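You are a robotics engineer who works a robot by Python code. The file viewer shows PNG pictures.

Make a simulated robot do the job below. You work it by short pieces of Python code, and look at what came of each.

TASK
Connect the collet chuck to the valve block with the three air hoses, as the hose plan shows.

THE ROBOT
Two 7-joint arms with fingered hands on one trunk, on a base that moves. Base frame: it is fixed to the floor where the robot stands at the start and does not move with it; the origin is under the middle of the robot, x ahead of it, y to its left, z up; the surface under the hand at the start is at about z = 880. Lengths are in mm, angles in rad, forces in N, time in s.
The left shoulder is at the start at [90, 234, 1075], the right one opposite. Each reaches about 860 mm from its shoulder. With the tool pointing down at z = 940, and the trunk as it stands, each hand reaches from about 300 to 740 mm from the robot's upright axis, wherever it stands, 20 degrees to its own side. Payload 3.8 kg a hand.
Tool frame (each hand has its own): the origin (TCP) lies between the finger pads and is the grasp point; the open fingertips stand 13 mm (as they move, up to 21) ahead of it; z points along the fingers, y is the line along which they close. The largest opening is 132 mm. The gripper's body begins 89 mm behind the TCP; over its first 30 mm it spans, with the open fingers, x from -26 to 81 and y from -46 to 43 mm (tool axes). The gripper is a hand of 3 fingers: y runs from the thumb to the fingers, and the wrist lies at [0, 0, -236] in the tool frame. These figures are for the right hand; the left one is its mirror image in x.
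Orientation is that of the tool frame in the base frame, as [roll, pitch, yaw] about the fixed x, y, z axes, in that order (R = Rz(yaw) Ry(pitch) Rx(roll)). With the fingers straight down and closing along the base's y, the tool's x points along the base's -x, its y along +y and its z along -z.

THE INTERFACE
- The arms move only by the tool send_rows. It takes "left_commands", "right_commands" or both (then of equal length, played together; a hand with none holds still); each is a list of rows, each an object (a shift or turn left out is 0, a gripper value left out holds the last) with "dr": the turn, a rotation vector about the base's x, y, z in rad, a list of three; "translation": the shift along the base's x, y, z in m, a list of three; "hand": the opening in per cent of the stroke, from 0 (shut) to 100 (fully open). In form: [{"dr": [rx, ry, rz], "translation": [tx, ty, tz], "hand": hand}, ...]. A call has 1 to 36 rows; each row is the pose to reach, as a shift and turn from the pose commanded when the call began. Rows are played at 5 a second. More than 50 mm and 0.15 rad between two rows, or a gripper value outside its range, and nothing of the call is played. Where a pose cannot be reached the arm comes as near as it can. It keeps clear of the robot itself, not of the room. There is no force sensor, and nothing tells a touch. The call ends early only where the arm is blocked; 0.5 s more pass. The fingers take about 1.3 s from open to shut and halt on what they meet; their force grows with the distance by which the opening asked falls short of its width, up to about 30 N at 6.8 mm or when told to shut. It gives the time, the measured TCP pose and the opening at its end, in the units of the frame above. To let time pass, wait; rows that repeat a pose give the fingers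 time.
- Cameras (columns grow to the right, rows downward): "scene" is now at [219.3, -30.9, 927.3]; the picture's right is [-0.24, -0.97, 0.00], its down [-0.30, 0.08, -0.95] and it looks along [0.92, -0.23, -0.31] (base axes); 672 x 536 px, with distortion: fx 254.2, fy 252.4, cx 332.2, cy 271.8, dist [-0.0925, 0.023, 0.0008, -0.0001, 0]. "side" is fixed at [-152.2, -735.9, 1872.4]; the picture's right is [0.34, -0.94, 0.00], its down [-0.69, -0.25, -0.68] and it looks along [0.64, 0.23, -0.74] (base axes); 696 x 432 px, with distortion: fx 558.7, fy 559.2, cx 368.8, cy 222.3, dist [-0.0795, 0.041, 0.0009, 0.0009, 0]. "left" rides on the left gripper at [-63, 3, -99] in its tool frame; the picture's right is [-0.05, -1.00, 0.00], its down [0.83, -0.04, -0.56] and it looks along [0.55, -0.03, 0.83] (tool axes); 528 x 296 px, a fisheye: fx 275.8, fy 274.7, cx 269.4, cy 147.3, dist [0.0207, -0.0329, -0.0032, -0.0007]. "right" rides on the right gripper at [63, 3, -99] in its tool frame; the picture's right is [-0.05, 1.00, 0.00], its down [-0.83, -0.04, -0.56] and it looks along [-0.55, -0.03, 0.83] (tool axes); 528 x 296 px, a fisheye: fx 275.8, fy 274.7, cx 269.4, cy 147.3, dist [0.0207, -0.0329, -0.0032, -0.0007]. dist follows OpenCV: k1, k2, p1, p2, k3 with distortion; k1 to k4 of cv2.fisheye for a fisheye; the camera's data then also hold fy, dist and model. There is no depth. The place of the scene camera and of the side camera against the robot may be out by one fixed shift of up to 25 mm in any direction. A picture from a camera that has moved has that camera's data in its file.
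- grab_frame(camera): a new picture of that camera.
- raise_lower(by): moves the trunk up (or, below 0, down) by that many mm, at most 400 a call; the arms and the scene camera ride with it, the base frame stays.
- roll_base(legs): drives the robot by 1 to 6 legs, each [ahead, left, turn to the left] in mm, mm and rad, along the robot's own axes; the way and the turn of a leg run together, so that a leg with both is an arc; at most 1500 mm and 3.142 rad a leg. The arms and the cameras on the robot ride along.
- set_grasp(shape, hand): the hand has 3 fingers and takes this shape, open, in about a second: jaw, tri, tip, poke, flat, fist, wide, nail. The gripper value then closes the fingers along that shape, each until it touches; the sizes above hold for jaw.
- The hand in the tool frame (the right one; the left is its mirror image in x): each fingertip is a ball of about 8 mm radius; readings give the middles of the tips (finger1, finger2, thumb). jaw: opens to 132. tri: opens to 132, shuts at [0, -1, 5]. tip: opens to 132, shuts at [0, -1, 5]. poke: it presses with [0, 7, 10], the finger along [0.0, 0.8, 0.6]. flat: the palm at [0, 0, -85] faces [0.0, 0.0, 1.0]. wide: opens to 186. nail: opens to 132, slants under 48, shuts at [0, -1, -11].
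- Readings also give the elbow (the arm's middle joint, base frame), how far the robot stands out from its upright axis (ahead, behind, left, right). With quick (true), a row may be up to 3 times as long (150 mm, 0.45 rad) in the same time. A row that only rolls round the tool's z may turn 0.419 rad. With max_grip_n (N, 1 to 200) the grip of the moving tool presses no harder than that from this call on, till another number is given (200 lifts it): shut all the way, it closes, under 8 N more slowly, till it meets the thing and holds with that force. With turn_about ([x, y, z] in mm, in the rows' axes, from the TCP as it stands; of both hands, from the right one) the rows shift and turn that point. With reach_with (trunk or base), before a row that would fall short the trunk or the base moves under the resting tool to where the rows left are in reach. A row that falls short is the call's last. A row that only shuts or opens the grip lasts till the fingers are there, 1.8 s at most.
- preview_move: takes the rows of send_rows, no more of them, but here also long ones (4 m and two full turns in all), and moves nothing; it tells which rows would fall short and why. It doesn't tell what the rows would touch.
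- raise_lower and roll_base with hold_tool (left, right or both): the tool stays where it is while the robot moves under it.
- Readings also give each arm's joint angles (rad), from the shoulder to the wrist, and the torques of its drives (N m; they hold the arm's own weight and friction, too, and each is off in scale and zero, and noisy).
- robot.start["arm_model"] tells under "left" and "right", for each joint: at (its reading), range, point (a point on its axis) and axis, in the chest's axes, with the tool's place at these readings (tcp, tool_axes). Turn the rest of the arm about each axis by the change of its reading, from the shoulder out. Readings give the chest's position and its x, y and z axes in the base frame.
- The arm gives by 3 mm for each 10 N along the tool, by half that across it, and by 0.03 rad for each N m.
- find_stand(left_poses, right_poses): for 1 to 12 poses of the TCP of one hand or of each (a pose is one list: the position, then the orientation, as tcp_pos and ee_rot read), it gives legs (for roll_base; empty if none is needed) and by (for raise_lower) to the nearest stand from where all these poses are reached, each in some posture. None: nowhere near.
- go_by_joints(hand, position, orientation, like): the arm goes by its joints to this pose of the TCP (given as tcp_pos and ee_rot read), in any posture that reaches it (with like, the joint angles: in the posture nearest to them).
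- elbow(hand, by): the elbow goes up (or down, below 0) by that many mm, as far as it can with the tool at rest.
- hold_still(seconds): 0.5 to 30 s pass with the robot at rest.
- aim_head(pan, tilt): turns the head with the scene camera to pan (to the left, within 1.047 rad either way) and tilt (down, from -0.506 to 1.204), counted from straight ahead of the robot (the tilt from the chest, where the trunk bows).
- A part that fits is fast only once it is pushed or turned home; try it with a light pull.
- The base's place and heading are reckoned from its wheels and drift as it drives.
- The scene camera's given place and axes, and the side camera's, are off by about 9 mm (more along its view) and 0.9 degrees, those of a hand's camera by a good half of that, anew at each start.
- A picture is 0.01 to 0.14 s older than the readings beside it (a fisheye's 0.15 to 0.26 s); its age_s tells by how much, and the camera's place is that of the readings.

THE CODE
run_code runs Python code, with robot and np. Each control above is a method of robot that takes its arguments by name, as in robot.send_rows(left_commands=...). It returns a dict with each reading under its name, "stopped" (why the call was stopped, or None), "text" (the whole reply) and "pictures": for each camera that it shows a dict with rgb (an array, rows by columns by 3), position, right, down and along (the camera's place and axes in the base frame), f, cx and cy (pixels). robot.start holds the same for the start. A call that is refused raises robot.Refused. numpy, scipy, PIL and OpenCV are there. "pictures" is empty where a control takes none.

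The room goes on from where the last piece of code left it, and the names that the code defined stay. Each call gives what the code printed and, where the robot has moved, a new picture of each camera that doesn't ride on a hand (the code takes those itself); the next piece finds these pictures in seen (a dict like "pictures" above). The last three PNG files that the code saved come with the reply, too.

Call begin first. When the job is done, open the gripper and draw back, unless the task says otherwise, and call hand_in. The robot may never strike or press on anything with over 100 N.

Request:
begin()

```text
The code runs in /workdir/runs/start0.
time_s: 0.0
left_tcp_pos: [370.7, 22.6, 988.3]
left_ee_rot: [-3.14, 0.001, 3.141]
left_finger_gap: 132.0
left_shape: jaw
left_fingertips: [[-12.7, 73.5, 5.3], [11.9, 74.0, 5.5], [-0.2, -74.4, 4.3]]
left_joint angles: [2.039, 0.733, -0.885, 2.011, -1.297, 1.92, 0.223]
left_joint torques: [9.43, 2.05, 9.13, -1.76, -0.04, 0.05, -0.09]
left_elbow: [403.5, 298.6, 1113.6]
right_tcp_pos: [328.3, -292.7, 1242.5]
right_ee_rot: [3.142, 0.002, 3.14]
right_finger_gap: 131.9
right_shape: jaw
right_fingertips: [[12.1, 73.7, 5.4], [-11.8, 74.3, 5.1], [0.0, -75.2, 4.3]]
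right_joint angles: [0.607, 2.56, 0.485, 1.489, -0.531, 2.011, 2.119]
right_joint torques: [4.21, 5.69, 3.06, -4.01, 0.07, -0.03, 0.08]
right_elbow: [101.0, -414.4, 1329.8]
trunk travel left (down, up): [-368.0, 113.0]
robot x, y, heading: [-0.9, 0.4, 0.001]
stands out: [468.0, 280.0, 364.0, 494.0]
chest position: [42.9, -0.2, 1068.2]
chest axes: [[0.8875, 0.0, -0.4607], [0.0, 1.0, 0.0], [0.4607, 0.0, 0.8875]]
head pan, tilt: [-0.241, 0.319]
at 0 s; pictures: scene, side
```

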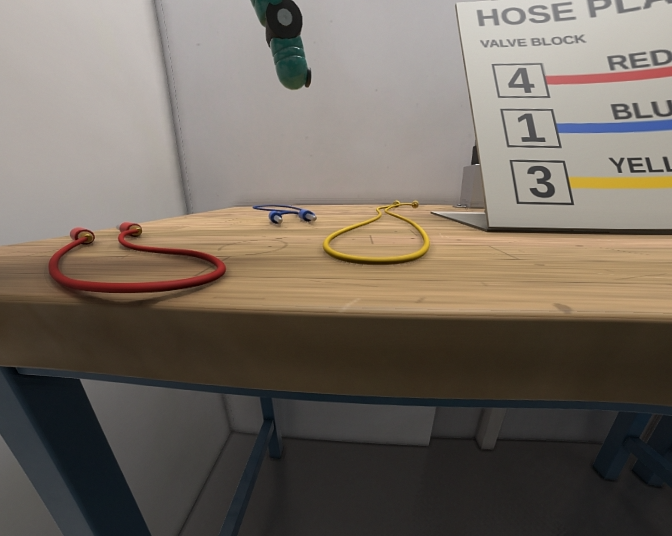

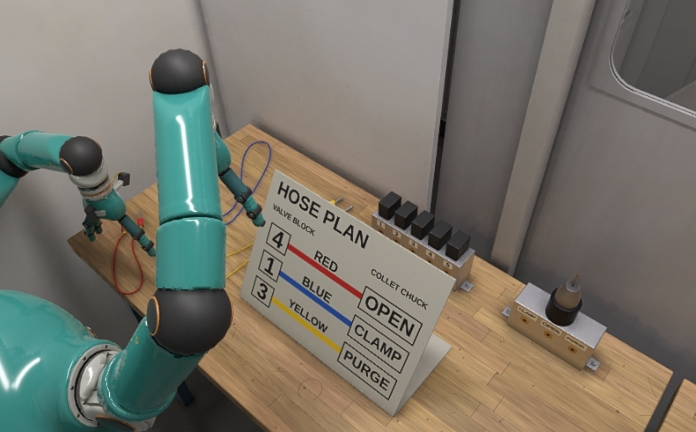

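```python
import numpy as np, cv2
from PIL import Image
print(robot.start.keys())
for k,v in robot.start.items():
    if k not in('pictures','text'): print(k, v)
for k,v in robot.start['pictures'].items():
    print(k,{a:b for a,b in v.items() if a!='rgb'})
def save(p,name,s=2):
    im=Image.fromarray(p['rgb']); im=im.resize((im.width*s,im.height*s),Image.LANCZOS); im.save(name)
for c in ['left','right','side']:
    r=robot.grab_frame(camera=c)
    p=r['pictures'][c]
    print({a:b for a,b in p.items() if a!='rgb'})
    save(p,c+'.png')
```

```text
dict_keys(['stopped', 'text', 'time_s', 'left_tcp_pos', 'left_ee_rot', 'left_finger_gap', 'left_shape', 'left_fingertips', 'left_joint angles', 'left_joint torques', 'left_elbow', 'right_tcp_pos', 'right_ee_rot', 'right_finger_gap', 'right_shape', 'right_fingertips', 'right_joint angles', 'right_joint torques', 'right_elbow', 'trunk travel left (down, up)', 'robot x, y, heading', 'stands out', 'chest position', 'chest axes', 'head pan, tilt', 'pictures', 'arm_model'])
stopped None
time_s 0.0
left_tcp_pos [370.7, 22.6, 988.3]
left_ee_rot [-3.14, 0.001, 3.141]
left_finger_gap 132.0
left_shape jaw
left_fingertips [[-12.7, 73.5, 5.3], [11.9, 74.0, 5.5], [-0.2, -74.4, 4.3]]
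left_joint angles [2.039, 0.733, -0.885, 2.011, -1.297, 1.92, 0.223]
left_joint torques [9.43, 2.05, 9.13, -1.76, -0.04, 0.05, -0.09]
left_elbow [403.5, 298.6, 1113.6]
right_tcp_pos [328.3, -292.7, 1242.5]
right_ee_rot [3.142, 0.002, 3.14]
right_finger_gap 131.9
right_shape jaw
right_fingertips [[12.1, 73.7, 5.4], [-11.8, 74.3, 5.1], [0.0, -75.2, 4.3]]
right_joint angles [0.607, 2.56, 0.485, 1.489, -0.531, 2.011, 2.119]
right_joint torques [4.21, 5.69, 3.06, -4.01, 0.07, -0.03, 0.08]
right_elbow [101.0, -414.4, 1329.8]
trunk travel left (down, up) [-368.0, 113.0]
robot x, y, heading [-0.9, 0.4, 0.001]
stands out [468.0, 280.0, 364.0, 494.0]
chest position [42.9, -0.2, 1068.2]
chest axes [[0.8875, 0.0, -0.4607], [0.0, 1.0, 0.0], [0.4607, 0.0, 0.8875]]
head pan, tilt [-0.241, 0.319]
arm_model {'left': {'at': [2.03889, 0.73321, -0.88488, 2.01114, -1.29695, 1.91951, 0.22253], 'range': [[-1.15192, 2.96706], [-0.40143, 2.56563], [-2.56563, 2.56563], [0.03491, 2.51327], [-2.86234, 2.86234], [-2.00713, 2.00713], [-3.00197, 3.00197]], 'point': [[20.0, 173.9, 0.0], [38.2, 234.2, 28.3], [116.5, 261.2, 78.1], [299.5, 298.4, 208.4], [288.7, 207.5, 247.9], [219.6, 22.0, 290.0], [244.9, 22.0, 241.1]], 'axis': [[0.0, -0.9553, -0.2955], [-0.4512, -0.2637, 0.8526], [-0.81, -0.2801, -0.5153], [0.5864, -0.3806, -0.715], [0.3415, 0.9166, -0.2078], [0.8657, -0.2207, 0.4493], [-0.4607, 0.0, 0.8876]], 'slides': [False, False, False, False, False, False, False], 'tcp': [328.4, 22.0, 80.2], 'tool_axes': [[-0.8876, 0.0, -0.4607], [0.0, 1.0, 0.0], [0.4607, 0.0, -0.8876]]}, 'right': {'at': [0.60772, 2.56005, 0.48607, 1.48842, -0.5311, 2.00992, 2.11866], 'range': [[-1.15192, 2.96706], [-0.40143, 2.56563], [-2.56563, 2.56563], [0.03491, 2.51327], [-2.86234, 2.86234], [-2.00713, 2.00713], [-3.00197, 3.00197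]], 'point': [[20.0, -173.9, 0.0], [31.6, -241.8, 3.5], [-3.5, -298.2, 73.8], [-70.0, -414.4, 257.8], [-35.5, -388.0, 347.6], [63.4, -292.8, 496.3], [88.8, -292.7, 447.5]], 'axis': [[0.0, -0.9553, 0.2955], [-0.821, -0.1687, -0.5454], [-0.3631, -0.583, 0.7268], [-0.7731, 0.6239, 0.1143], [0.4885, 0.4707, 0.7347], [-0.4617, 0.8539, -0.2401], [0.4625, 0.0008, -0.8866]], 'slides': [False, False, False, False, False, False, False], 'tcp': [172.7, -292.6, 286.7], 'tool_axes': [[-0.8866, 0.0006, -0.4625], [0.0001, 1.0, 0.0009], [0.4625, 0.0008, -0.8866]]}}
scene {'position': array([219.3, -30.9, 927.3]), 'right': array([-0.2393, -0.9709,  0.    ]), 'down': array([-0.305 ,  0.0752, -0.9494]), 'along': array([ 0.9218, -0.2272, -0.3141]), 'f': 254.2, 'cx': 332.2, 'cy': 271.8, 'fy': 252.4, 'dist': array([-0.0925,  0.023 ,  0.0008, -0.0001,  0.    ]), 'model': 'radial', 'age_s': 0.039}
right {'position': array([ 265.7, -288.3, 1341.8]), 'right': array([0.053 , 0.9986, 0.0024]), 'down': array([ 0.83  , -0.0454,  0.5559]), 'along': array([ 0.5552, -0.0274, -0.8313]), 'f': 275.8, 'cx': 269.4, 'cy': 147.3, 'fy': 274.7, 'dist': array([ 0.0207, -0.0329, -0.0032, -0.0007]), 'model': 'fisheye', 'age_s': 0.153}
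left {'position': array([ 433.1,   25.5, 1086.3]), 'right': array([ 5.280e-02, -9.986e-01,  2.000e-04]), 'down': array([-0.8315, -0.0439,  0.5537]), 'along': array([-0.553 , -0.0294, -0.8327]), 'f': 275.8, 'cx': 269.4, 'cy': 147.3, 'fy': 274.7, 'dist': array([ 0.0207, -0.0329, -0.0032, -0.0007]), 'model': 'fisheye', 'age_s': 0.23}
side {'position': array([-152.2, -735.9, 1872.4]), 'right': array([ 0.3439, -0.939 ,  0.    ]), 'down': array([-0.6907, -0.253 , -0.6774]), 'along': array([ 0.6361,  0.233 , -0.7356]), 'f': 558.7, 'cx': 368.8, 'cy': 222.3, 'fy': 559.2, 'dist': array([-0.0795,  0.041 ,  0.0009,  0.0009,  0.    ]), 'model': 'radial', 'age_s': 0.059}
{'position': array([ 433.1,   25.5, 1086.3]), 'right': array([ 5.280e-02, -9.986e-01,  2.000e-04]), 'down': array([-0.8315, -0.0439,  0.5537]), 'along': array([-0.553 , -0.0294, -0.8327]), 'f': 275.8, 'cx': 269.4, 'cy': 147.3, 'fy': 274.7, 'dist': array([ 0.0207, -0.0329, -0.0032, -0.0007]), 'model': 'fisheye', 'age_s': 0.23}
{'position': array([ 265.7, -288.3, 1341.8]), 'right': array([0.053 , 0.9986, 0.0024]), 'down': array([ 0.83  , -0.0454,  0.5559]), 'along': array([ 0.5552, -0.0274, -0.8313]), 'f': 275.8, 'cx': 269.4, 'cy': 147.3, 'fy': 274.7, 'dist': array([ 0.0207, -0.0329, -0.0032, -0.0007]), 'model': 'fisheye', 'age_s': 0.153}
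{'position': array([-152.2, -735.9, 1872.4]), 'right': array([ 0.3439, -0.939 ,  0.    ]), 'down': array([-0.6907, -0.253 , -0.6774]), 'along': array([ 0.6361,  0.233 , -0.7356]), 'f': 558.7, 'cx': 368.8, 'cy': 222.3, 'fy': 559.2, 'dist': array([-0.0795,  0.041 ,  0.0009,  0.0009,  0.    ]), 'model': 'radial', 'age_s': 0.059}
at 0 s; pictures: left.png, right.png, side.png
```

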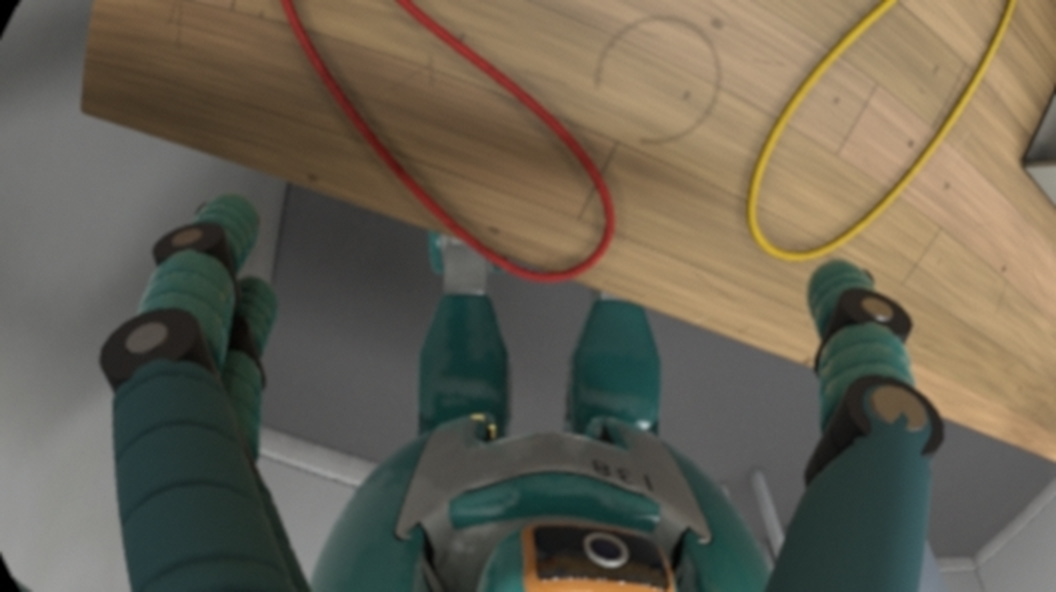

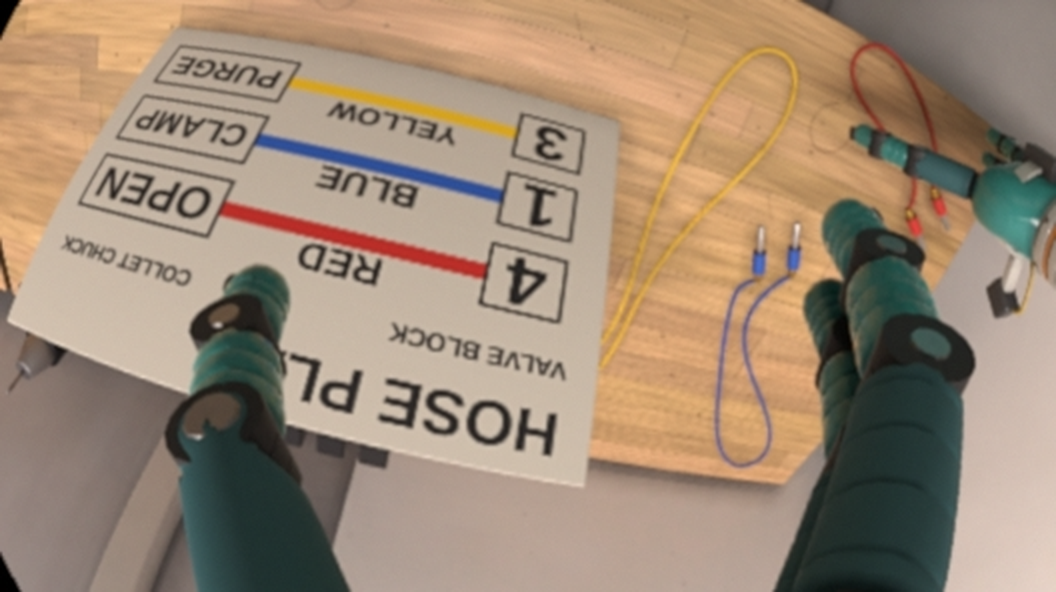

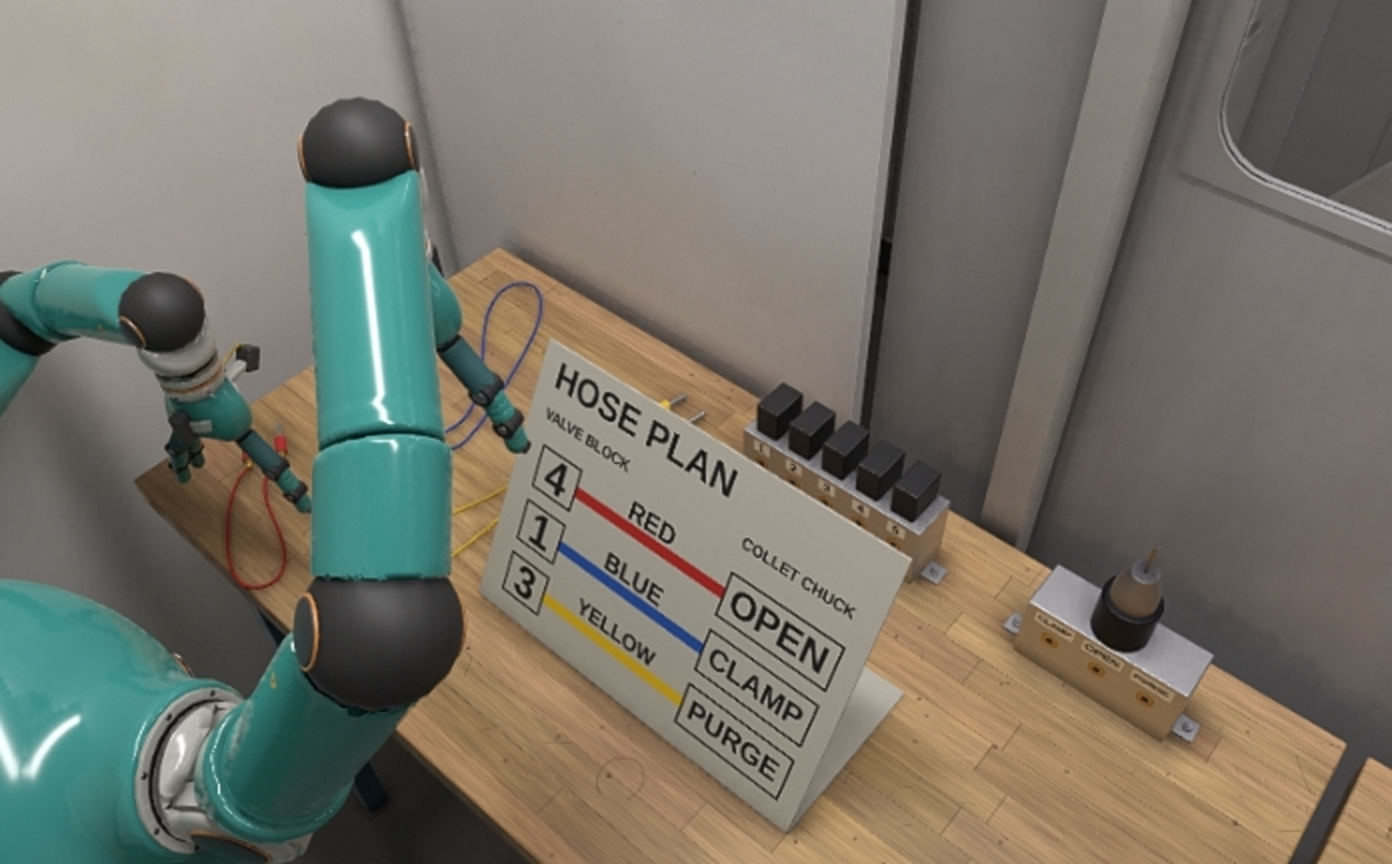

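```python
from scipy.spatial.transform import Rotation as Rot
import time, json
np.set_printoptions(precision=3,suppress=True,linewidth=160)
def Kmat(p): return np.array([[p['f'],0,p['cx']],[0,p.get('fy',p['f']),p['cy']],[0,0,1.]])
def Rcam(p): return np.array([p['right'],p['down'],p['along']]).T
def ray(p,u,v):
    pt=np.array([[[u,v]]],float)
    if p['model']=='fisheye': n=cv2.fisheye.undistortPoints(pt,Kmat(p),np.array(p['dist'],float))[0,0]
    else: n=cv2.undistortPointsIter(pt,Kmat(p),np.array(p['dist'],float),None,None,(3,100,1e-9))[0,0]
    d=Rcam(p)@np.array([n[0],n[1],1.]); return np.array(p['position'],float), d/np.linalg.norm(d)
def onz(p,u,v,z=880):
    o,d=ray(p,u,v); return o+d*(z-o[2])/d[2]
def proj(p,X):
    X=np.atleast_2d(np.array(X,float)); Xc=(X-p['position'])@Rcam(p)
    if p['model']=='fisheye':
        r=np.hypot(Xc[:,0],Xc[:,1]); th=np.arctan2(r,Xc[:,2]); k=p['dist']
        td=th*(1+k[0]*th**2+k[1]*th**4+k[2]*th**6+k[3]*th**8); s=td/np.maximum(r,1e-9)
        return np.c_[p['f']*Xc[:,0]*s+p['cx'],p['fy']*Xc[:,1]*s+p['cy']]
    return cv2.projectPoints(Xc.reshape(-1,1,3),np.zeros(3),np.zeros(3),Kmat(p),np.array(p['dist'],float))[0].reshape(-1,2)
def tri(obs):
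    A=np.zeros((3,3));b=np.zeros(3);rs=[]
    for p,u,v in obs:
        o,d=ray(p,u,v);M=np.eye(3)-np.outer(d,d);A+=M;b+=M@o;rs.append((o,M))
    X=np.linalg.solve(A,b); return X,[round(float(np.linalg.norm(M@(X-o))),1) for o,M in rs]
def grab(c):
    return robot.grab_frame(camera=c)['pictures'][c]
def crop(p,name,u0,v0,u1,v1,s=4,marks=None,grid=None):
    im=p['rgb'][v0:v1,u0:u1]; im=cv2.resize(im,None,fx=s,fy=s,interpolation=cv2.INTER_CUBIC).copy()
    if marks is not None:
        for m in marks:
            cv2.drawMarker(im,(int((m[0]-u0+.5)*s),int((m[1]-v0+.5)*s)),(0,255,0),cv2.MARKER_CROSS,12,1)
    if grid:
        for u in range((u0//grid+1)*grid,u1,grid):
            x=int((u-u0+.5)*s); cv2.line(im,(x,0),(x,8),(255,255,0),1); cv2.putText(im,str(u),(x-12,20),0,.4,(255,255,0),1)
        for v in range((v0//grid+1)*grid,v1,grid):
            y=int((v-v0+.5)*s); cv2.line(im,(0,y),(8,y),(255,255,0),1); cv2.putText(im,str(v),(10,y+4),0,.4,(255,255,0),1)
    Image.fromarray(im).save(name)
S0=robot.start['pictures']
sd=S0['side']
for n,(u,v) in dict(corner_near_left=(135,481),corner_far_left=(499,249),far_right=(1343,745),near_edge=(530,860),signBL=(482,592),signBR=(787,829),signfootR=(902,694),vb_tab=(933,573),ch_tabL=(1013,623),ch_tabR=(1186,728),ch_bl=(1017,648),ch_br=(1163,738),red1=(280,443),yel1=(678,402),yel2=(697,417),blue_far=(525,284)).items():
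    print(n,onz(sd,u/2,v/2))
rp=S0['right']
for n,(u,v) in dict(signBL=(620,120),signBR=(181,28),blue1=(759,262),blue2=(794,258),red1=(914,226),red2=(939,207),corner_far_left=(781,483),blue_far=(740,465),yelloop=(770,48),redloop=(873,44)).items():
    print(n,onz(rp,u/2,v/2))
print(tri([(sd,550/2,339/2),(rp,584/2,486/2)]),tri([(sd,912/2,559/2),(rp,8/2,320/2)]),tri([(sd,482/2,592/2),(rp,620/2,120/2)]),tri([(sd,787/2,829/2),(rp,181/2,28/2)]))
crop(sd,'a.png',350,170,630,390,5,grid=20)
```

```text
corner_near_left [402.588 236.115 880.   ]
corner_far_left [948.911  36.167 880.   ]
far_right [  533.8   -1120.126   880.   ]
near_edge [ 160.159 -420.53   880.   ]
signBL [ 407.495 -236.245  880.   ]
signBR [ 269.242 -629.968  880.   ]
signfootR [ 442.997 -693.894  880.   ]
vb_tab [ 600.3   -688.038  880.   ]
ch_tabL [ 565.51  -783.274  880.   ]
ch_tabR [ 500.787 -969.781  880.   ]
ch_bl [ 536.202 -793.103  880.   ]
ch_br [ 481.943 -949.14   880.   ]
red1 [515.828 106.179 880.   ]
yel1 [ 748.325 -326.576  880.   ]
yel2 [ 732.21  -358.511  880.   ]
blue_far [890.366 -37.054 880.   ]
signBL [ 397.128 -224.317  880.   ]
signBR [ 260.515 -616.335  880.   ]
blue1 [546.251 -76.869 880.   ]
blue2 [542.837 -37.189 880.   ]
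red1 [505.916 111.78  880.   ]
red2 [481.83  142.752 880.   ]
corner_far_left [937.04   43.305 880.   ]
blue_far [878.162 -36.698 880.   ]
yelloop [329.67  -91.823 880.   ]
redloop [315.101  15.462 880.   ]
(array([ 564.267, -273.738, 1124.294]), [0.5, 0.5]) (array([ 408.36 , -680.927, 1137.046]), [3.9, 3.9]) (array([ 406.106, -227.493,  870.703]), [7.7, 7.7]) (array([ 266.039, -626.351,  872.203]), [6.7, 6.7])
at 0 s; pictures: a.png
```

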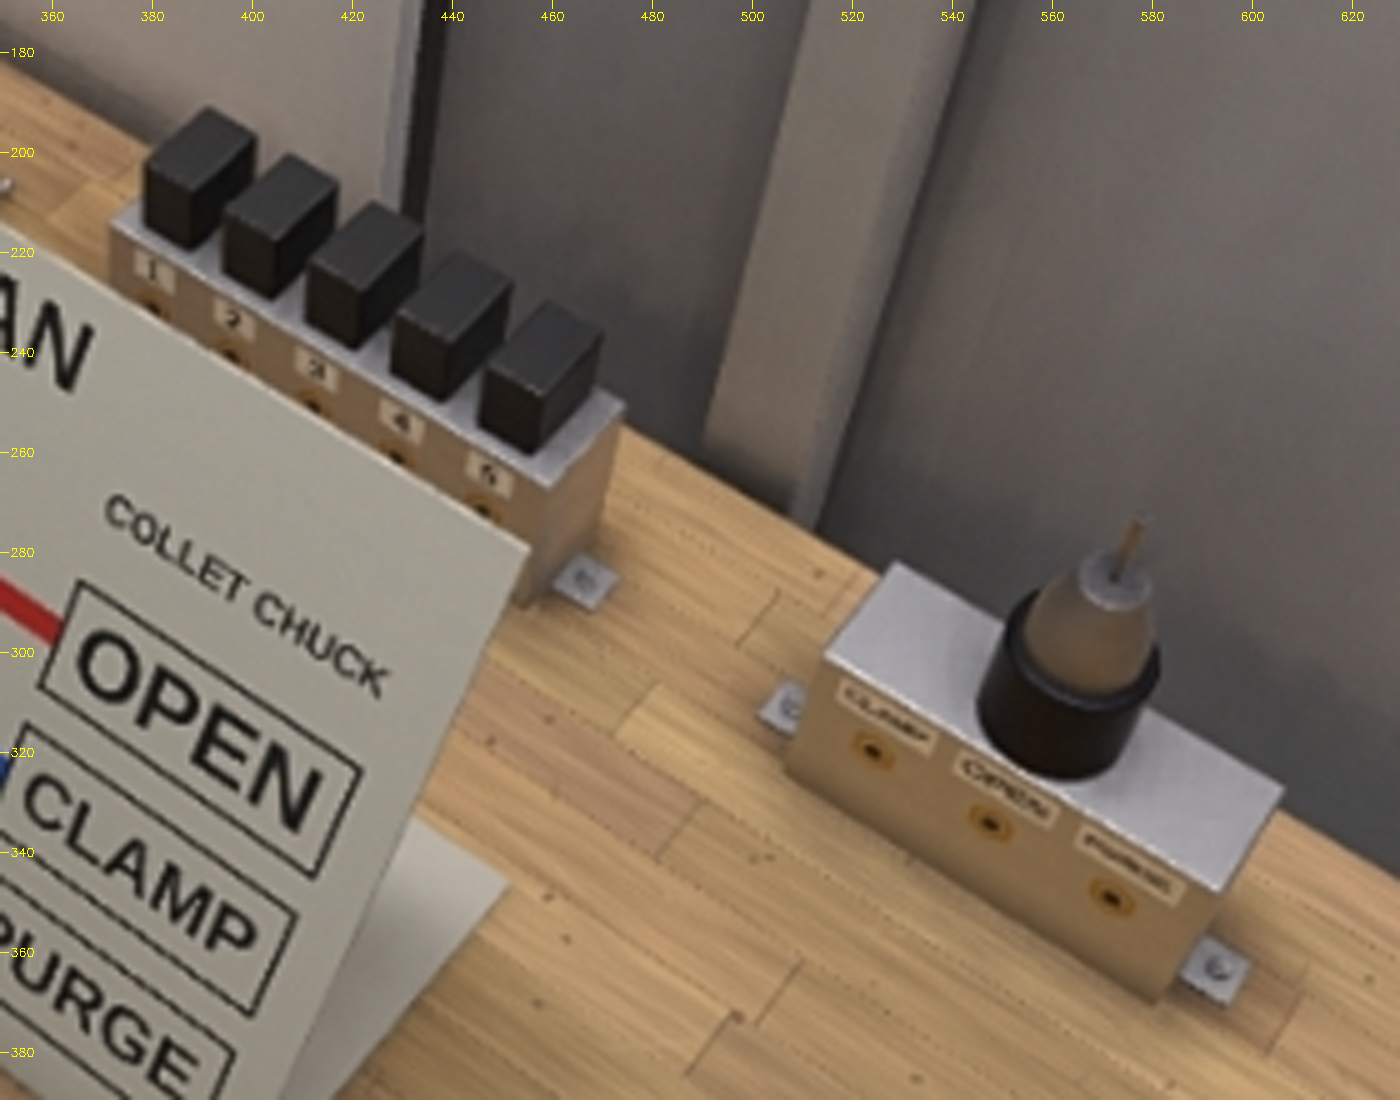

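```python
ST={}
def upd(r):
    for k,v in r.items():
        if k not in('pictures','text'): ST[k]=v
    if r.get('stopped'): print('STOPPED:',r['stopped'])
    return r
upd(robot.start)
def pose(h): return np.array(ST[h+'_tcp_pos'],float), Rot.from_euler('xyz',ST[h+'_ee_rot']).as_matrix()
def grab(c):
    r=upd(robot.grab_frame(camera=c)); p=r['pictures'][c]
    if c in('left','right'):
        p['tcp'],p['Rt']=pose(c); p['tips']=np.array(ST[c+'_fingertips'])
    return p
def show(h=None):
    for hh in ([h] if h else ['left','right']):
        print(hh,ST[hh+'_tcp_pos'],ST[hh+'_ee_rot'],'gap',ST[hh+'_finger_gap'],'q',ST[hh+'_joint angles'],'elb',ST[hh+'_elbow'])
    print('t',ST['time_s'],'base',ST['robot x, y, heading'],'chest',ST['chest position'],ST['chest axes'][0],'out',ST['stands out'],'trunk',ST['trunk travel left (down, up)'])
r=upd(robot.raise_lower(by=110)); print(r['text'])
r=upd(robot.aim_head(pan=0.5,tilt=0.3)); p=grab('scene'); save(p,'a.png',1)
r=upd(robot.aim_head(pan=-0.9,tilt=0.3)); p=grab('scene'); save(p,'b.png',1)
r=upd(robot.aim_head(pan=-0.3,tilt=0.3))
```

```text
time_s: 1.9
left_tcp_pos: [373.4, 22.1, 1095.1]
left_ee_rot: [-3.141, -0.007, 3.142]
left_finger_gap: 132.0
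left_shape: jaw
left_fingertips: [[-12.7, 73.5, 5.3], [11.9, 74.0, 5.5], [-0.2, -74.4, 4.3]]
left_joint angles: [1.731, 0.672, -0.977, 1.824, -1.363, 1.845, -0.009]
left_joint torques: [9.96, 2.48, 10.0, -1.51, 0.01, 0.06, -0.1]
left_elbow: [342.3, 306.0, 1240.6]
right_tcp_pos: [331.2, -291.4, 1350.7]
right_ee_rot: [3.141, -0.003, -3.142]
right_finger_gap: 131.9
right_shape: jaw
right_fingertips: [[12.1, 73.7, 5.4], [-11.8, 74.3, 5.1], [0.0, -75.2, 4.3]]
right_joint angles: [-0.122, 2.567, 0.813, 1.323, -0.63, 1.979, 2.063]
right_joint torques: [7.26, 3.86, 3.76, -3.9, 0.0, 0.05, 0.13]
right_elbow: [88.0, -401.2, 1447.3]
trunk travel left (down, up): [-478.0, 3.0]
robot x, y, heading: [-0.8, 0.4, 0.001]
stands out: [461.0, 280.0, 369.0, 480.0]
chest position: [-12.9, 0.7, 1180.5]
chest axes: [[0.9899, 0.0001, -0.1415], [-0.0001, 1.0, -0.0001], [0.1415, 0.0001, 0.9899]]
head pan, tilt: [-0.241, 0.319]
at 7 s; pictures: scene, side, a.png, b.png
```

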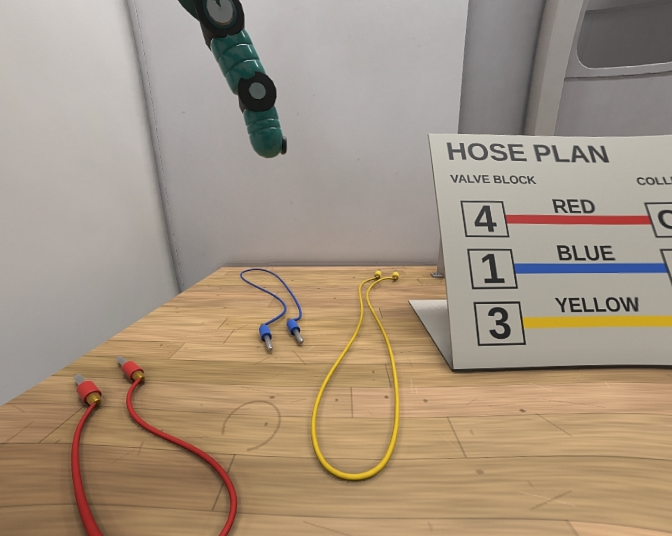

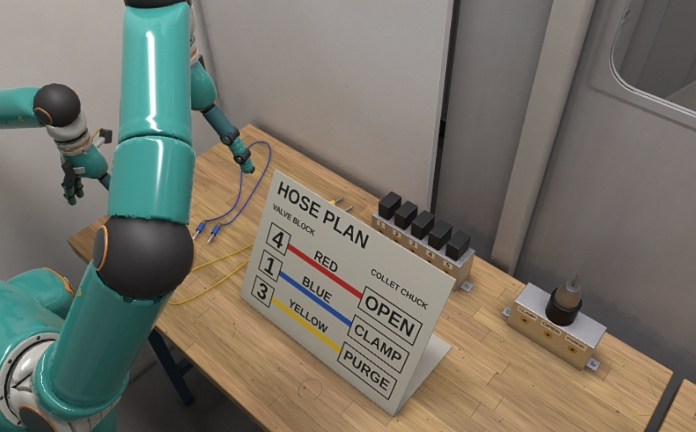

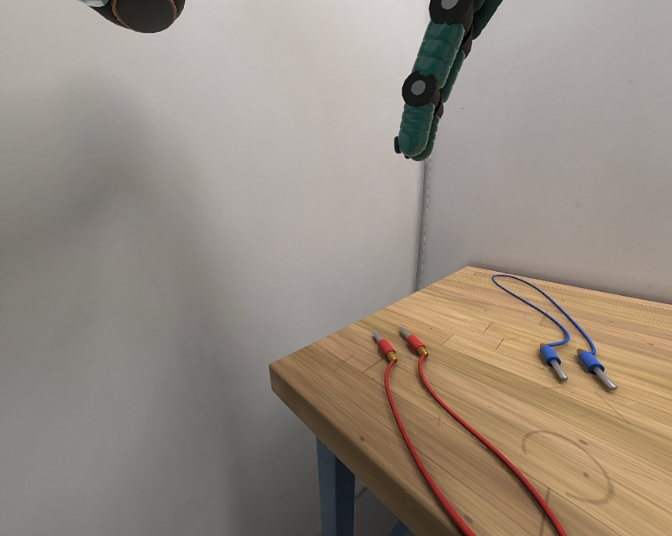

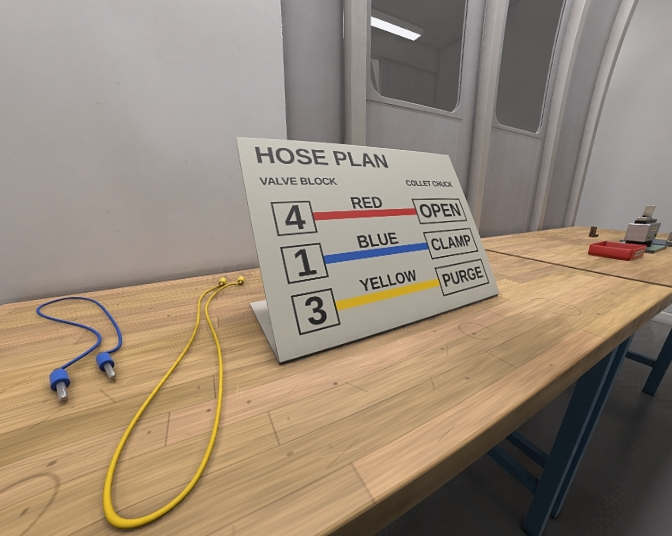

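```python
AM=robot.start['arm_model']
def fk_chest(h,q):
    m=AM[h]; R=np.eye(3); t=np.zeros(3); pts=[]; axs=[]
    for i in range(7):
        p=np.array(m['point'][i]); a=np.array(m['axis'][i]); a=a/np.linalg.norm(a)
        pts.append(R@p+t); axs.append(R@a)
        Ri=Rot.from_rotvec(a*(q[i]-m['at'][i])).as_matrix()
        t=t+R@(p-Ri@p); R=R@Ri
    return R@np.array(m['tcp'])+t, R@np.array(m['tool_axes']).T, np.array(pts), np.array(axs)
def chest(): return np.array(ST['chest position']), np.array(ST['chest axes']).T
def fk(h,q,ch=None):
    c,C=ch or chest(); p,R,pts,axs=fk_chest(h,q)
    return C@p+c, C@R, pts@C.T+c, axs@C.T
for h in['left','right']:
    p,R,pts,axs=fk(h,ST[h+'_joint angles']); print(p,ST[h+'_tcp_pos'],Rot.from_matrix(R).as_euler('xyz'));print(pts)
def Rz(a): return Rot.from_euler('z',a).as_matrix()
def Ry(a): return Rot.from_euler('y',a).as_matrix()
def Rx(a): return Rot.from_euler('x',a).as_matrix()
RD=np.diag([-1.,1,-1])
def eul(R): return list(Rot.from_matrix(R).as_euler('xyz'))
def rows_to(h,P,R=None,hand=None,step=40,rstep=0.12,n=None):
    p0,R0=pose(h); d=np.array(P,float)-p0
    rv=np.zeros(3) if R is None else Rot.from_matrix(R@R0.T).as_rotvec()
    n=n or int(max(1,np.ceil(np.linalg.norm(d)/step),np.ceil(np.linalg.norm(rv)/rstep)))
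    rows=[]
    for i in range(1,n+1):
        s=i/n; row={'translation':list(d*s/1000),'dr':list(rv*s)}
        if hand is not None: row['hand']=hand
        rows.append(row)
    return rows
def mv(h,P,R=None,hand=None,step=40,rstep=0.12,n=None,**kw):
    rows=rows_to(h,P,R,hand,step,rstep,n)
    r=upd(robot.send_rows(**{h+'_commands':rows},**kw))
    p,Rn=pose(h); e=np.array(P)-p
    er=0 if R is None else np.linalg.norm(Rot.from_matrix(R@Rn.T).as_rotvec())
    if np.linalg.norm(e)>4 or er>0.03: print('ERR',e,er,r['text'][:300])
    return r
def prev(h,P,R=None):
    r=robot.preview_move(**{h+'_commands':rows_to(h,P,R)}); print(r['text']); return r
r=prev('right',[520,-480,1300],Rz(-0.35)@RD); print(r.keys())
```

```text
[ 371.192   22.083 1097.259] [371.3, 21.9, 1097.6] [-3.141 -0.002  3.141]
[[   5.604  173.5   1177.704]
 [  28.703  235.534 1197.362]
 [ 120.03   264.858 1209.19 ]
 [ 340.829  306.503 1246.157]
 [ 370.389  216.802 1278.091]
 [ 371.799   22.188 1333.596]
 [ 371.606   22.151 1278.538]]
[ 328.339 -292.6   1351.874] [328.7, -292.1, 1353.0] [-3.142  0.001  3.14 ]
[[   5.604 -174.3   1177.704]
 [   3.251 -243.231 1178.206]
 [  21.71  -296.024 1257.12 ]
 [  87.974 -401.907 1447.331]
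 [ 164.672 -380.407 1507.388]
 [ 328.101 -292.618 1588.266]
 [ 328.117 -292.559 1533.25 ]]
right hand would fall short: row 3, 4, 5, 6, 7 (row 3: joint 2, 6 at its end (1 is at the shoulder); short by 19.0 mm and 0.017 rad; no clear posture reaches the last pose from here; it does with the base 100.0 mm ahead and 0.0 to the left; it does with the tool turned by [0.227, -0.471, 0.0] rad about the base axes; with reach_with the robot looks for a place from which the rows are in reach)
right fingertips at the last pose, as now bent (base frame): [[534.0, -407.0, 1294.0], [556.0, -415.0, 1294.0], [494.0, -551.0, 1295.0]]
dict_keys(['stopped', 'text', 'right hand would fall short', 'right fingertips at the last pose, as now bent (base frame)', 'pictures'])
at 7 s; pictures: scene, side
```

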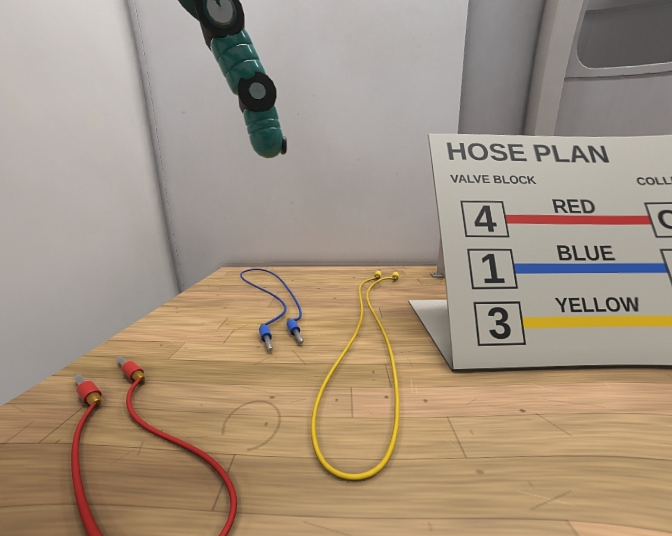

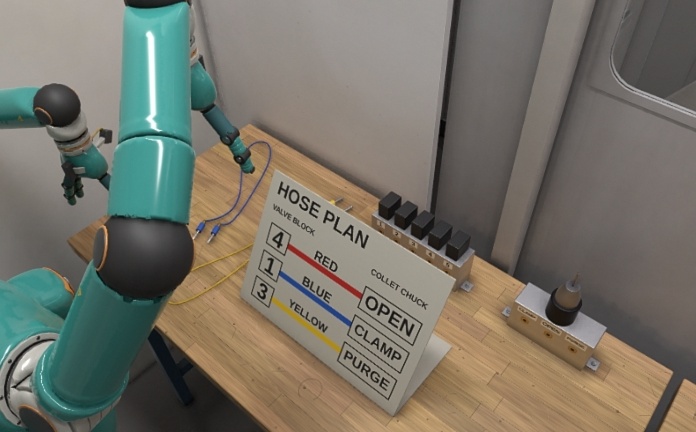

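```python
L1=grab('left'); save(L1,'a.png')
print(grab('scene')['position'])
mv('left',[420,140,1100],Rz(0.5)@Ry(0.3)@RD)
L2=grab('left'); save(L2,'b.png'); show()
```

```text
[ 231.9  -38.2 1072.9]
left [417.6, 141.7, 1100.3] [3.14, -0.301, -2.645] gap 132.0 q [1.649, 0.986, -1.049, 1.602, -1.107, 1.826, 0.007] elb [298.5, 401.2, 1251.5]
right [328.9, -292.3, 1353.3] [3.141, 0.004, -3.141] gap 131.9 q [-0.126, 2.567, 0.812, 1.325, -0.63, 1.976, 2.061] elb [86.0, -401.8, 1449.2]
t 8.1 base [-0.9, 0.3, 0.001] chest [-14.9, -0.7, 1182.5] [0.9911, -0.0001, -0.1332] out [537.0, 280.0, 472.0, 481.0] trunk [-478.0, 3.0]
at 8 s; pictures: scene, side, a.png, b.png
```

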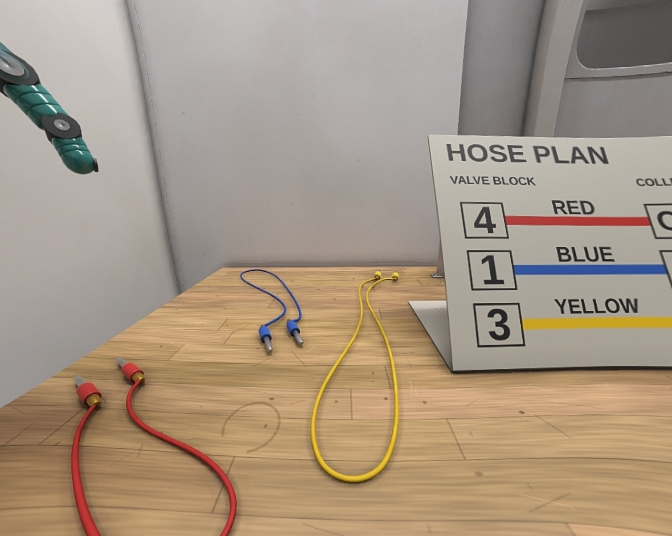

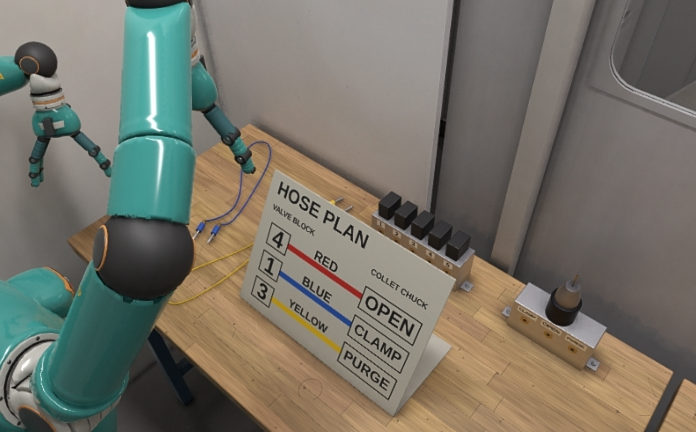

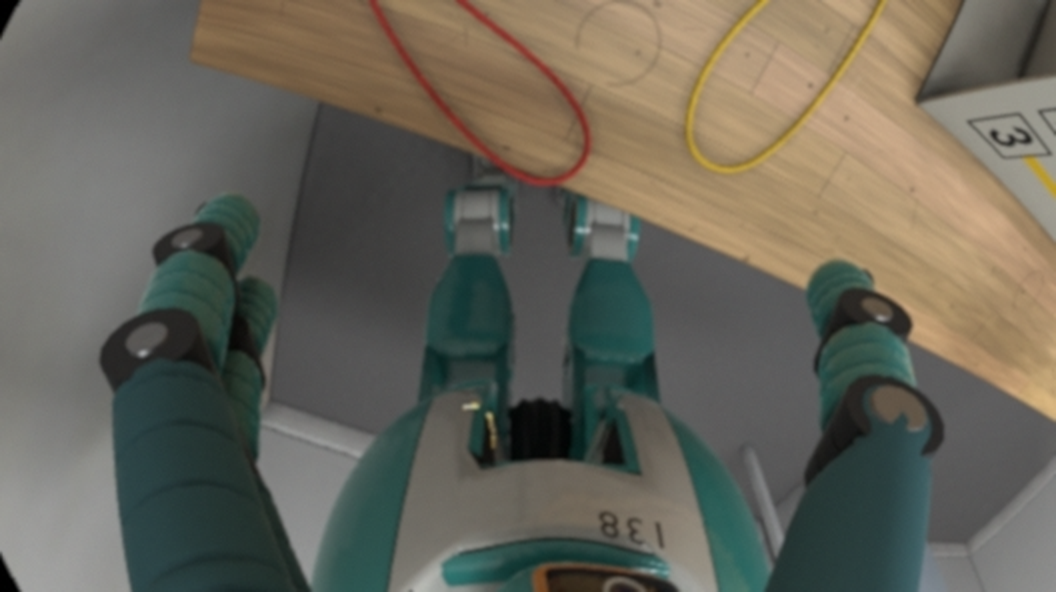

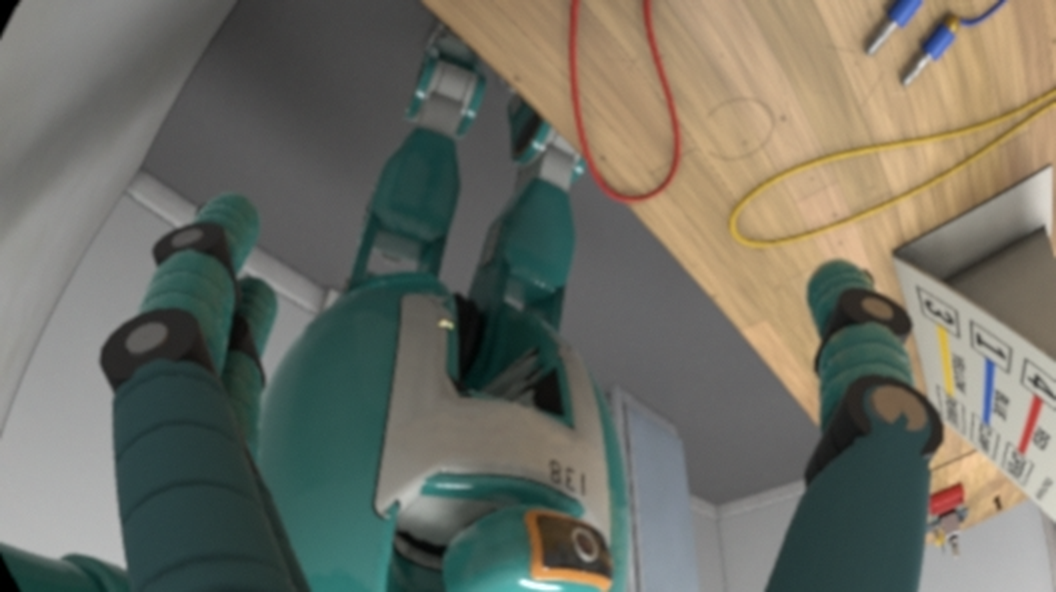

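```python
for n,a,b in [('corner',(638,473),(568,426)),('corner2',(480,466),(456,395)),('138',(632,528),(568,478)),('glint',(468,405),(446,324)),('lowL',(437,395),(403,295)),('kneeL',(478,255),(433,131)),('kneeR',(610,262),(548,183)),('thighL',(468,355),(404,233)),('wheelL',(477,205),(452,80)),('sign',(920,101),(894,251)),('cam',(622,592),(586,545))]:
    print(n,tri([(L1,a[0]/2,a[1]/2),(L2,b[0]/2,b[1]/2)]))
TH=-0.349
A_=np.array([np.cos(TH),np.sin(TH),0]); L_=np.array([-np.sin(TH),np.cos(TH),0]); Z_=np.array([0,0,1.])
def W(a,l,z): return a*A_+l*L_+z*Z_
def T(P): P=np.array(P); return np.array([P@A_,P@L_,P[2]])
for a in[(431,8),(620,206),(812,420)]: print(T(onz(L2,a[0]/2,a[1]/2)))
for a in[(193,60),(560,186),(1050,418)]: print(T(onz(L1,a[0]/2,a[1]/2)))
r=robot.find_stand(right_poses=[list(W(740,-370,925))+eul(Rz(TH)@RD),list(W(700,-370,1100))+eul(Rz(TH)@RD)]); print(r['text'])
r=robot.find_stand(left_poses=[list(W(740,-370,925))+eul(Rz(TH+np.pi)@RD),list(W(700,-370,1100))+eul(Rz(TH+np.pi)@RD)]); print(r['text'])
```

```text
corner (array([140.507, -55.261, 972.131]), [4.2, 4.2])
corner2 (array([144.444,  49.982, 973.858]), [5.4, 5.4])
138 (array([ 159.479,  -41.576, 1028.013]), [4.2, 4.2])
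glint (array([135.853,  63.646, 907.741]), [3.9, 3.9])
lowL (array([100.083,  96.235, 864.665]), [5.4, 5.4])
kneeL (array([ 36.626,  93.921, 516.03 ]), [7.1, 7.1])
kneeR (array([ 42.138, -95.036, 524.618]), [5.0, 5.0])
thighL (array([  0.988,  89.649, 694.   ]), [6.1, 6.1])
wheelL (array([ 89.048, 100.018, 453.916]), [4.7, 4.7])
sign (array([ 394.782, -236.266,  877.049]), [1.4, 1.4])
cam (array([ 208.975,  -21.373, 1093.419]), [4.4, 4.4])
[278.147 297.105 880.   ]
[276.244 104.739 880.   ]
[ 289.08  -378.727  880.   ]
[285.238 361.103 880.   ]
[284.952 109.047 880.   ]
[ 290.198 -625.838  880.   ]
legs: [[150.0, -75.0, 0.0]]
by: 0.0
legs: [[75.0, -300.0, 0.0], [0.0, 0.0, -1.047]]
by: 0.0
at 8 s; pictures: scene, side
```

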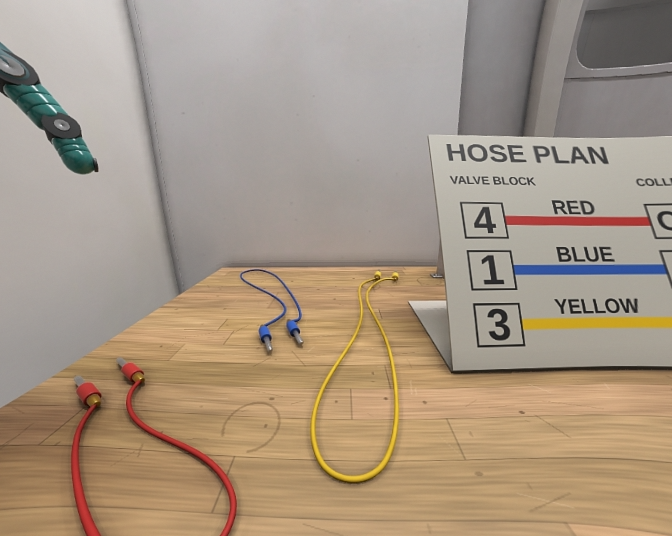

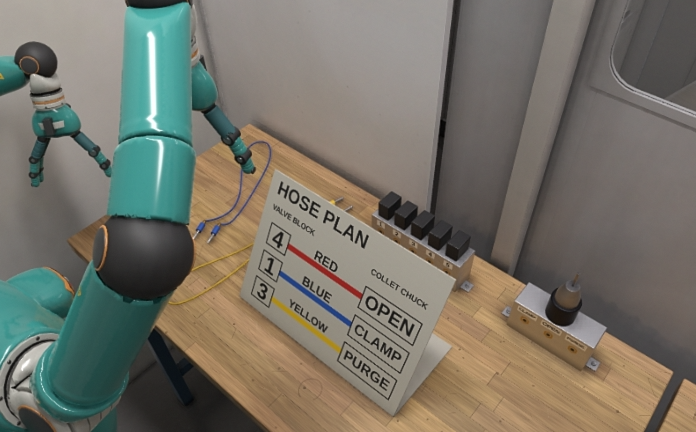

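```python
def closest_axis(p,u,v,c=(0,0)):
    o,d=ray(p,u,v); t=-((o[:2]-c)@d[:2])/(d[:2]@d[:2]); X=o+t*d; return X, np.hypot(*(X[:2]-c))
for p,pts in[(L1,[(315,590),(335,510),(380,440),(418,405),(770,590),(745,505),(700,435),(662,402)]),(L2,[(258,455),(275,375),(310,320),(350,288),(628,520),(615,420),(590,365),(560,335)])]:
    for u,v in pts: print(closest_axis(p,u/2,v/2))
from scipy.optimize import least_squares
CH_B=(np.array([-14.,-0.5,1182.]),Ry(0.135))
def chest_at(ba,bl,hd):
    R=Rz(TH+hd); return W(ba,bl,0)+R@CH_B[0], R@CH_B[1]
def segd(p,q,pts):
    d=q-p; t=np.clip(((pts-p)@d)/(d@d),0,1); return np.linalg.norm(pts-(p+t[:,None]*d),axis=1).min()
SIGN=np.array([W(a,l,z) for l in np.linspace(-505,-70,45) for a,z in [(615,1135),(585,1085),(555,1035)]])
def clear(h,q,ch):
    p,R,pts,axs=fk(h,q,ch); return min(segd(pts[3],pts[5],SIGN),segd(pts[1],pts[3],SIGN))
def ik(h,P,R,ch,q0,wel=0.0):
    rg=np.array(AM[h]['range'])
    def f(q):
        p,Rq,pts,_=fk(h,q,ch)
        mid=(q-rg.mean(1))/(rg[:,1]-rg[:,0])*2
        return np.r_[(p-P),200*Rot.from_matrix(Rq@R.T).as_rotvec(),wel*(1600-pts[3][2])*0.01,1.0*mid**5, 0.05*(q-q0)]
    s=least_squares(f,np.clip(q0,rg[:,0]+.02,rg[:,1]-.02),bounds=(rg[:,0]+.01,rg[:,1]-.01))
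    return s.x,np.linalg.norm(s.fun[:6])
for h,sg,Rt,q0 in[('right',1,Rz(TH)@RD,[1.0,1.6,1,1.3,-0.3,1.2,1.5]),('left',-1,Rz(TH+np.pi)@RD,[1.0,1.6,-1,1.3,0.3,1.2,-1.5])]:
  for hd in[0,0.4,0.8,1.2]:
    for dl in[-150,0,150,300]:
        ch=chest_at(90,-370+sg*dl,sg*hd)
        out=[]
        for a in(700,745):
            q,e=ik(h,W(a,-370,925),Rt,ch,np.array(q0),0.3); out.append((round(e,1),round(clear(h,q,ch))))
        print(h,hd,dl,out,q.round(2))
```

```text
(array([  63.217,  166.287, 1035.041]), np.float64(177.8983765464036))
(array([ 64.105, 167.173, 961.822]), np.float64(179.04235257843084))
(array([ 48.791, 150.324, 870.044]), np.float64(158.04347489187603))
(array([ 31.906, 126.594, 804.969]), np.float64(130.5523828886247))
(array([  83.192, -158.891, 1037.434]), np.float64(179.3521163375251))
(array([  82.326, -158.209,  958.063]), np.float64(178.34697872949042))
(array([  65.562, -143.503,  865.297]), np.float64(157.77013439873397))
(array([  45.894, -121.602,  801.756]), np.float64(129.97467718732636))
(array([  -2.237,  181.58 , 1020.452]), np.float64(181.594121408296))
(array([ -0.538, 186.271, 938.506]), np.float64(186.2719586554303))
(array([ -6.444, 168.551, 862.021]), np.float64(168.67447923120676))
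(array([-13.843, 135.948, 799.141]), np.float64(136.65067366531605))
(array([ 114.06 , -134.6  , 1042.202]), np.float64(176.42826786733315))
(array([ 107.697, -130.771,  937.357]), np.float64(169.4094629424151))
(array([  87.925, -117.212,  866.5  ]), np.float64(146.5242040976406))
(array([ 62.623, -95.483, 820.208]), np.float64(114.18631324560386))
right 0 -150 [(np.float64(49.5), 26), (np.float64(74.6), 24)] [ 1.79 -0.12 -1.54  0.19 -1.34  1.2   2.23]
right 0 0 [(np.float64(3.8), 32), (np.float64(30.9), 32)] [ 1.74  0.07 -1.55  0.19 -1.32  1.37  2.03]
right 0 150 [(np.float64(0.0), 52), (np.float64(6.8), 34)] [ 1.68  0.28 -1.55  0.19 -1.31  1.46  1.81]
right 0 300 [(np.float64(0.0), 50), (np.float64(4.9), 33)] [ 1.61  0.51 -1.55  0.19 -1.3   1.47  1.57]
right 0.4 -150 [(np.float64(0.0), 51), (np.float64(14.5), 34)] [ 1.7   0.24 -1.55  0.19 -1.31  1.43  2.25]
right 0.4 0 [(np.float64(0.0), 71), (np.float64(0.0), 78)] [ 1.85  0.76 -2.08  0.97 -0.91  1.17  2.33]
right 0.4 150 [(np.float64(0.0), 68), (np.float64(0.0), 81)] [ 1.82  1.14 -2.08  1.23 -1.03  1.12  2.22]
right 0.4 300 [(np.float64(0.0), 60), (np.float64(0.0), 72)] [ 1.71  1.4  -2.02  1.2  -1.07  1.16  1.94]
right 0.8 -150 [(np.float64(0.0), 82), (np.float64(0.0), 98)] [ 1.86  1.03 -2.15  1.15 -0.94  1.11  2.61]
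right 0.8 0 [(np.float64(0.0), 80), (np.float64(0.0), 101)] [ 1.83  1.48 -2.08  1.53 -1.19  1.1   2.6 ]
right 0.8 150 [(np.float64(0.0), 66), (np.float64(0.0), 85)] [ 1.45  1.85 -1.72  1.64 -1.28  1.15  2.38]
right 0.8 300 [(np.float64(0.0), 42), (np.float64(0.0), 58)] [-0.81  1.65  0.62  1.45 -1.37  1.31  2.06]
right 1.2 -150 [(np.float64(0.0), 64), (np.float64(0.0), 80)] [1.98 0.51 2.31 1.59 1.23 1.1  1.25]
right 1.2 0 [(np.float64(0.0), 83), (np.float64(0.0), 111)] [2.18 0.9  2.34 1.79 1.01 0.8  0.95]
right 1.2 150 [(np.float64(0.0), 88), (np.float64(0.0), 121)] [2.49 1.31 2.1  1.76 0.69 0.64 0.83]
right 1.2 300 [(np.float64(0.0), 88), (np.float64(0.0), 120)] [2.45 1.57 1.83 1.5  0.82 0.85 0.52]
left 0 -150 [(np.float64(49.1), 26), (np.float64(74.2), 24)] [ 1.79 -0.12 -1.49  0.19  1.76 -1.2  -0.92]
left 0 0 [(np.float64(3.5), 32), (np.float64(30.6), 32)] [ 1.74  0.07 -1.49  0.19  1.77 -1.37 -1.11]
left 0 150 [(np.float64(0.0), 50), (np.float64(6.6), 34)] [ 1.68  0.28 -1.51  0.19  1.79 -1.46 -1.34]
left 0 300 [(np.float64(0.0), 48), (np.float64(4.9), 34)] [ 1.61  0.51 -1.49  0.19  1.79 -1.47 -1.57]
left 0.4 -150 [(np.float64(0.0), 48), (np.float64(14.3), 34)] [ 1.69  0.24 -1.49  0.19  1.77 -1.44 -0.89]
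left 0.4 0 [(np.float64(0.0), 69), (np.float64(0.0), 74)] [ 1.8   0.79 -1.96  0.97  2.13 -1.21 -0.78]
left 0.4 150 [(np.float64(0.0), 67), (np.float64(0.0), 79)] [ 1.79  1.15 -2.01  1.23  2.06 -1.15 -0.91]
left 0.4 300 [(np.float64(0.0), 60), (np.float64(0.0), 71)] [ 1.68  1.41 -1.97  1.19  2.04 -1.18 -1.2 ]
left 0.8 -150 [(np.float64(47.5), 33), (np.float64(65.6), 48)] [ 1.73  1.2  -1.83  1.57 -1.57  1.1  -2.99]
left 0.8 0 [(np.float64(54.5), 18), (np.float64(69.7), 38)] [ 2.17  1.42 -2.56  1.88 -1.62  0.79 -2.99]
left 0.8 150 [(np.float64(68.4), 8), (np.float64(80.3), 16)] [-0.52  2.56 -0.38  2.01 -1.74  0.11 -2.99]
left 0.8 300 [(np.float64(0.0), 82), (np.float64(0.0), 107)] [-0.81  2.54 -0.62  1.44 -2.8  -0.79 -2.06]
left 1.2 -150 [(np.float64(33.7), 49), (np.float64(51.4), 67)] [ 1.73  1.8  -1.99  1.85 -1.59  1.1  -2.99]
left 1.2 0 [(np.float64(55.4), 27), (np.float64(71.2), 46)] [-1.14  1.66  0.89  2.02 -1.76  1.21 -2.99]
left 1.2 150 [(np.float64(0.0), 86), (np.float64(0.0), 118)] [-0.53  2.5  -1.07  1.78 -2.6  -0.65 -2.14]
left 1.2 300 [(np.float64(0.0), 87), (np.float64(0.0), 117)] [-0.46  2.27 -1.45  1.58 -2.47 -0.82 -2.5 ]
at 8 s; pictures: none, as the robot has not moved
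```

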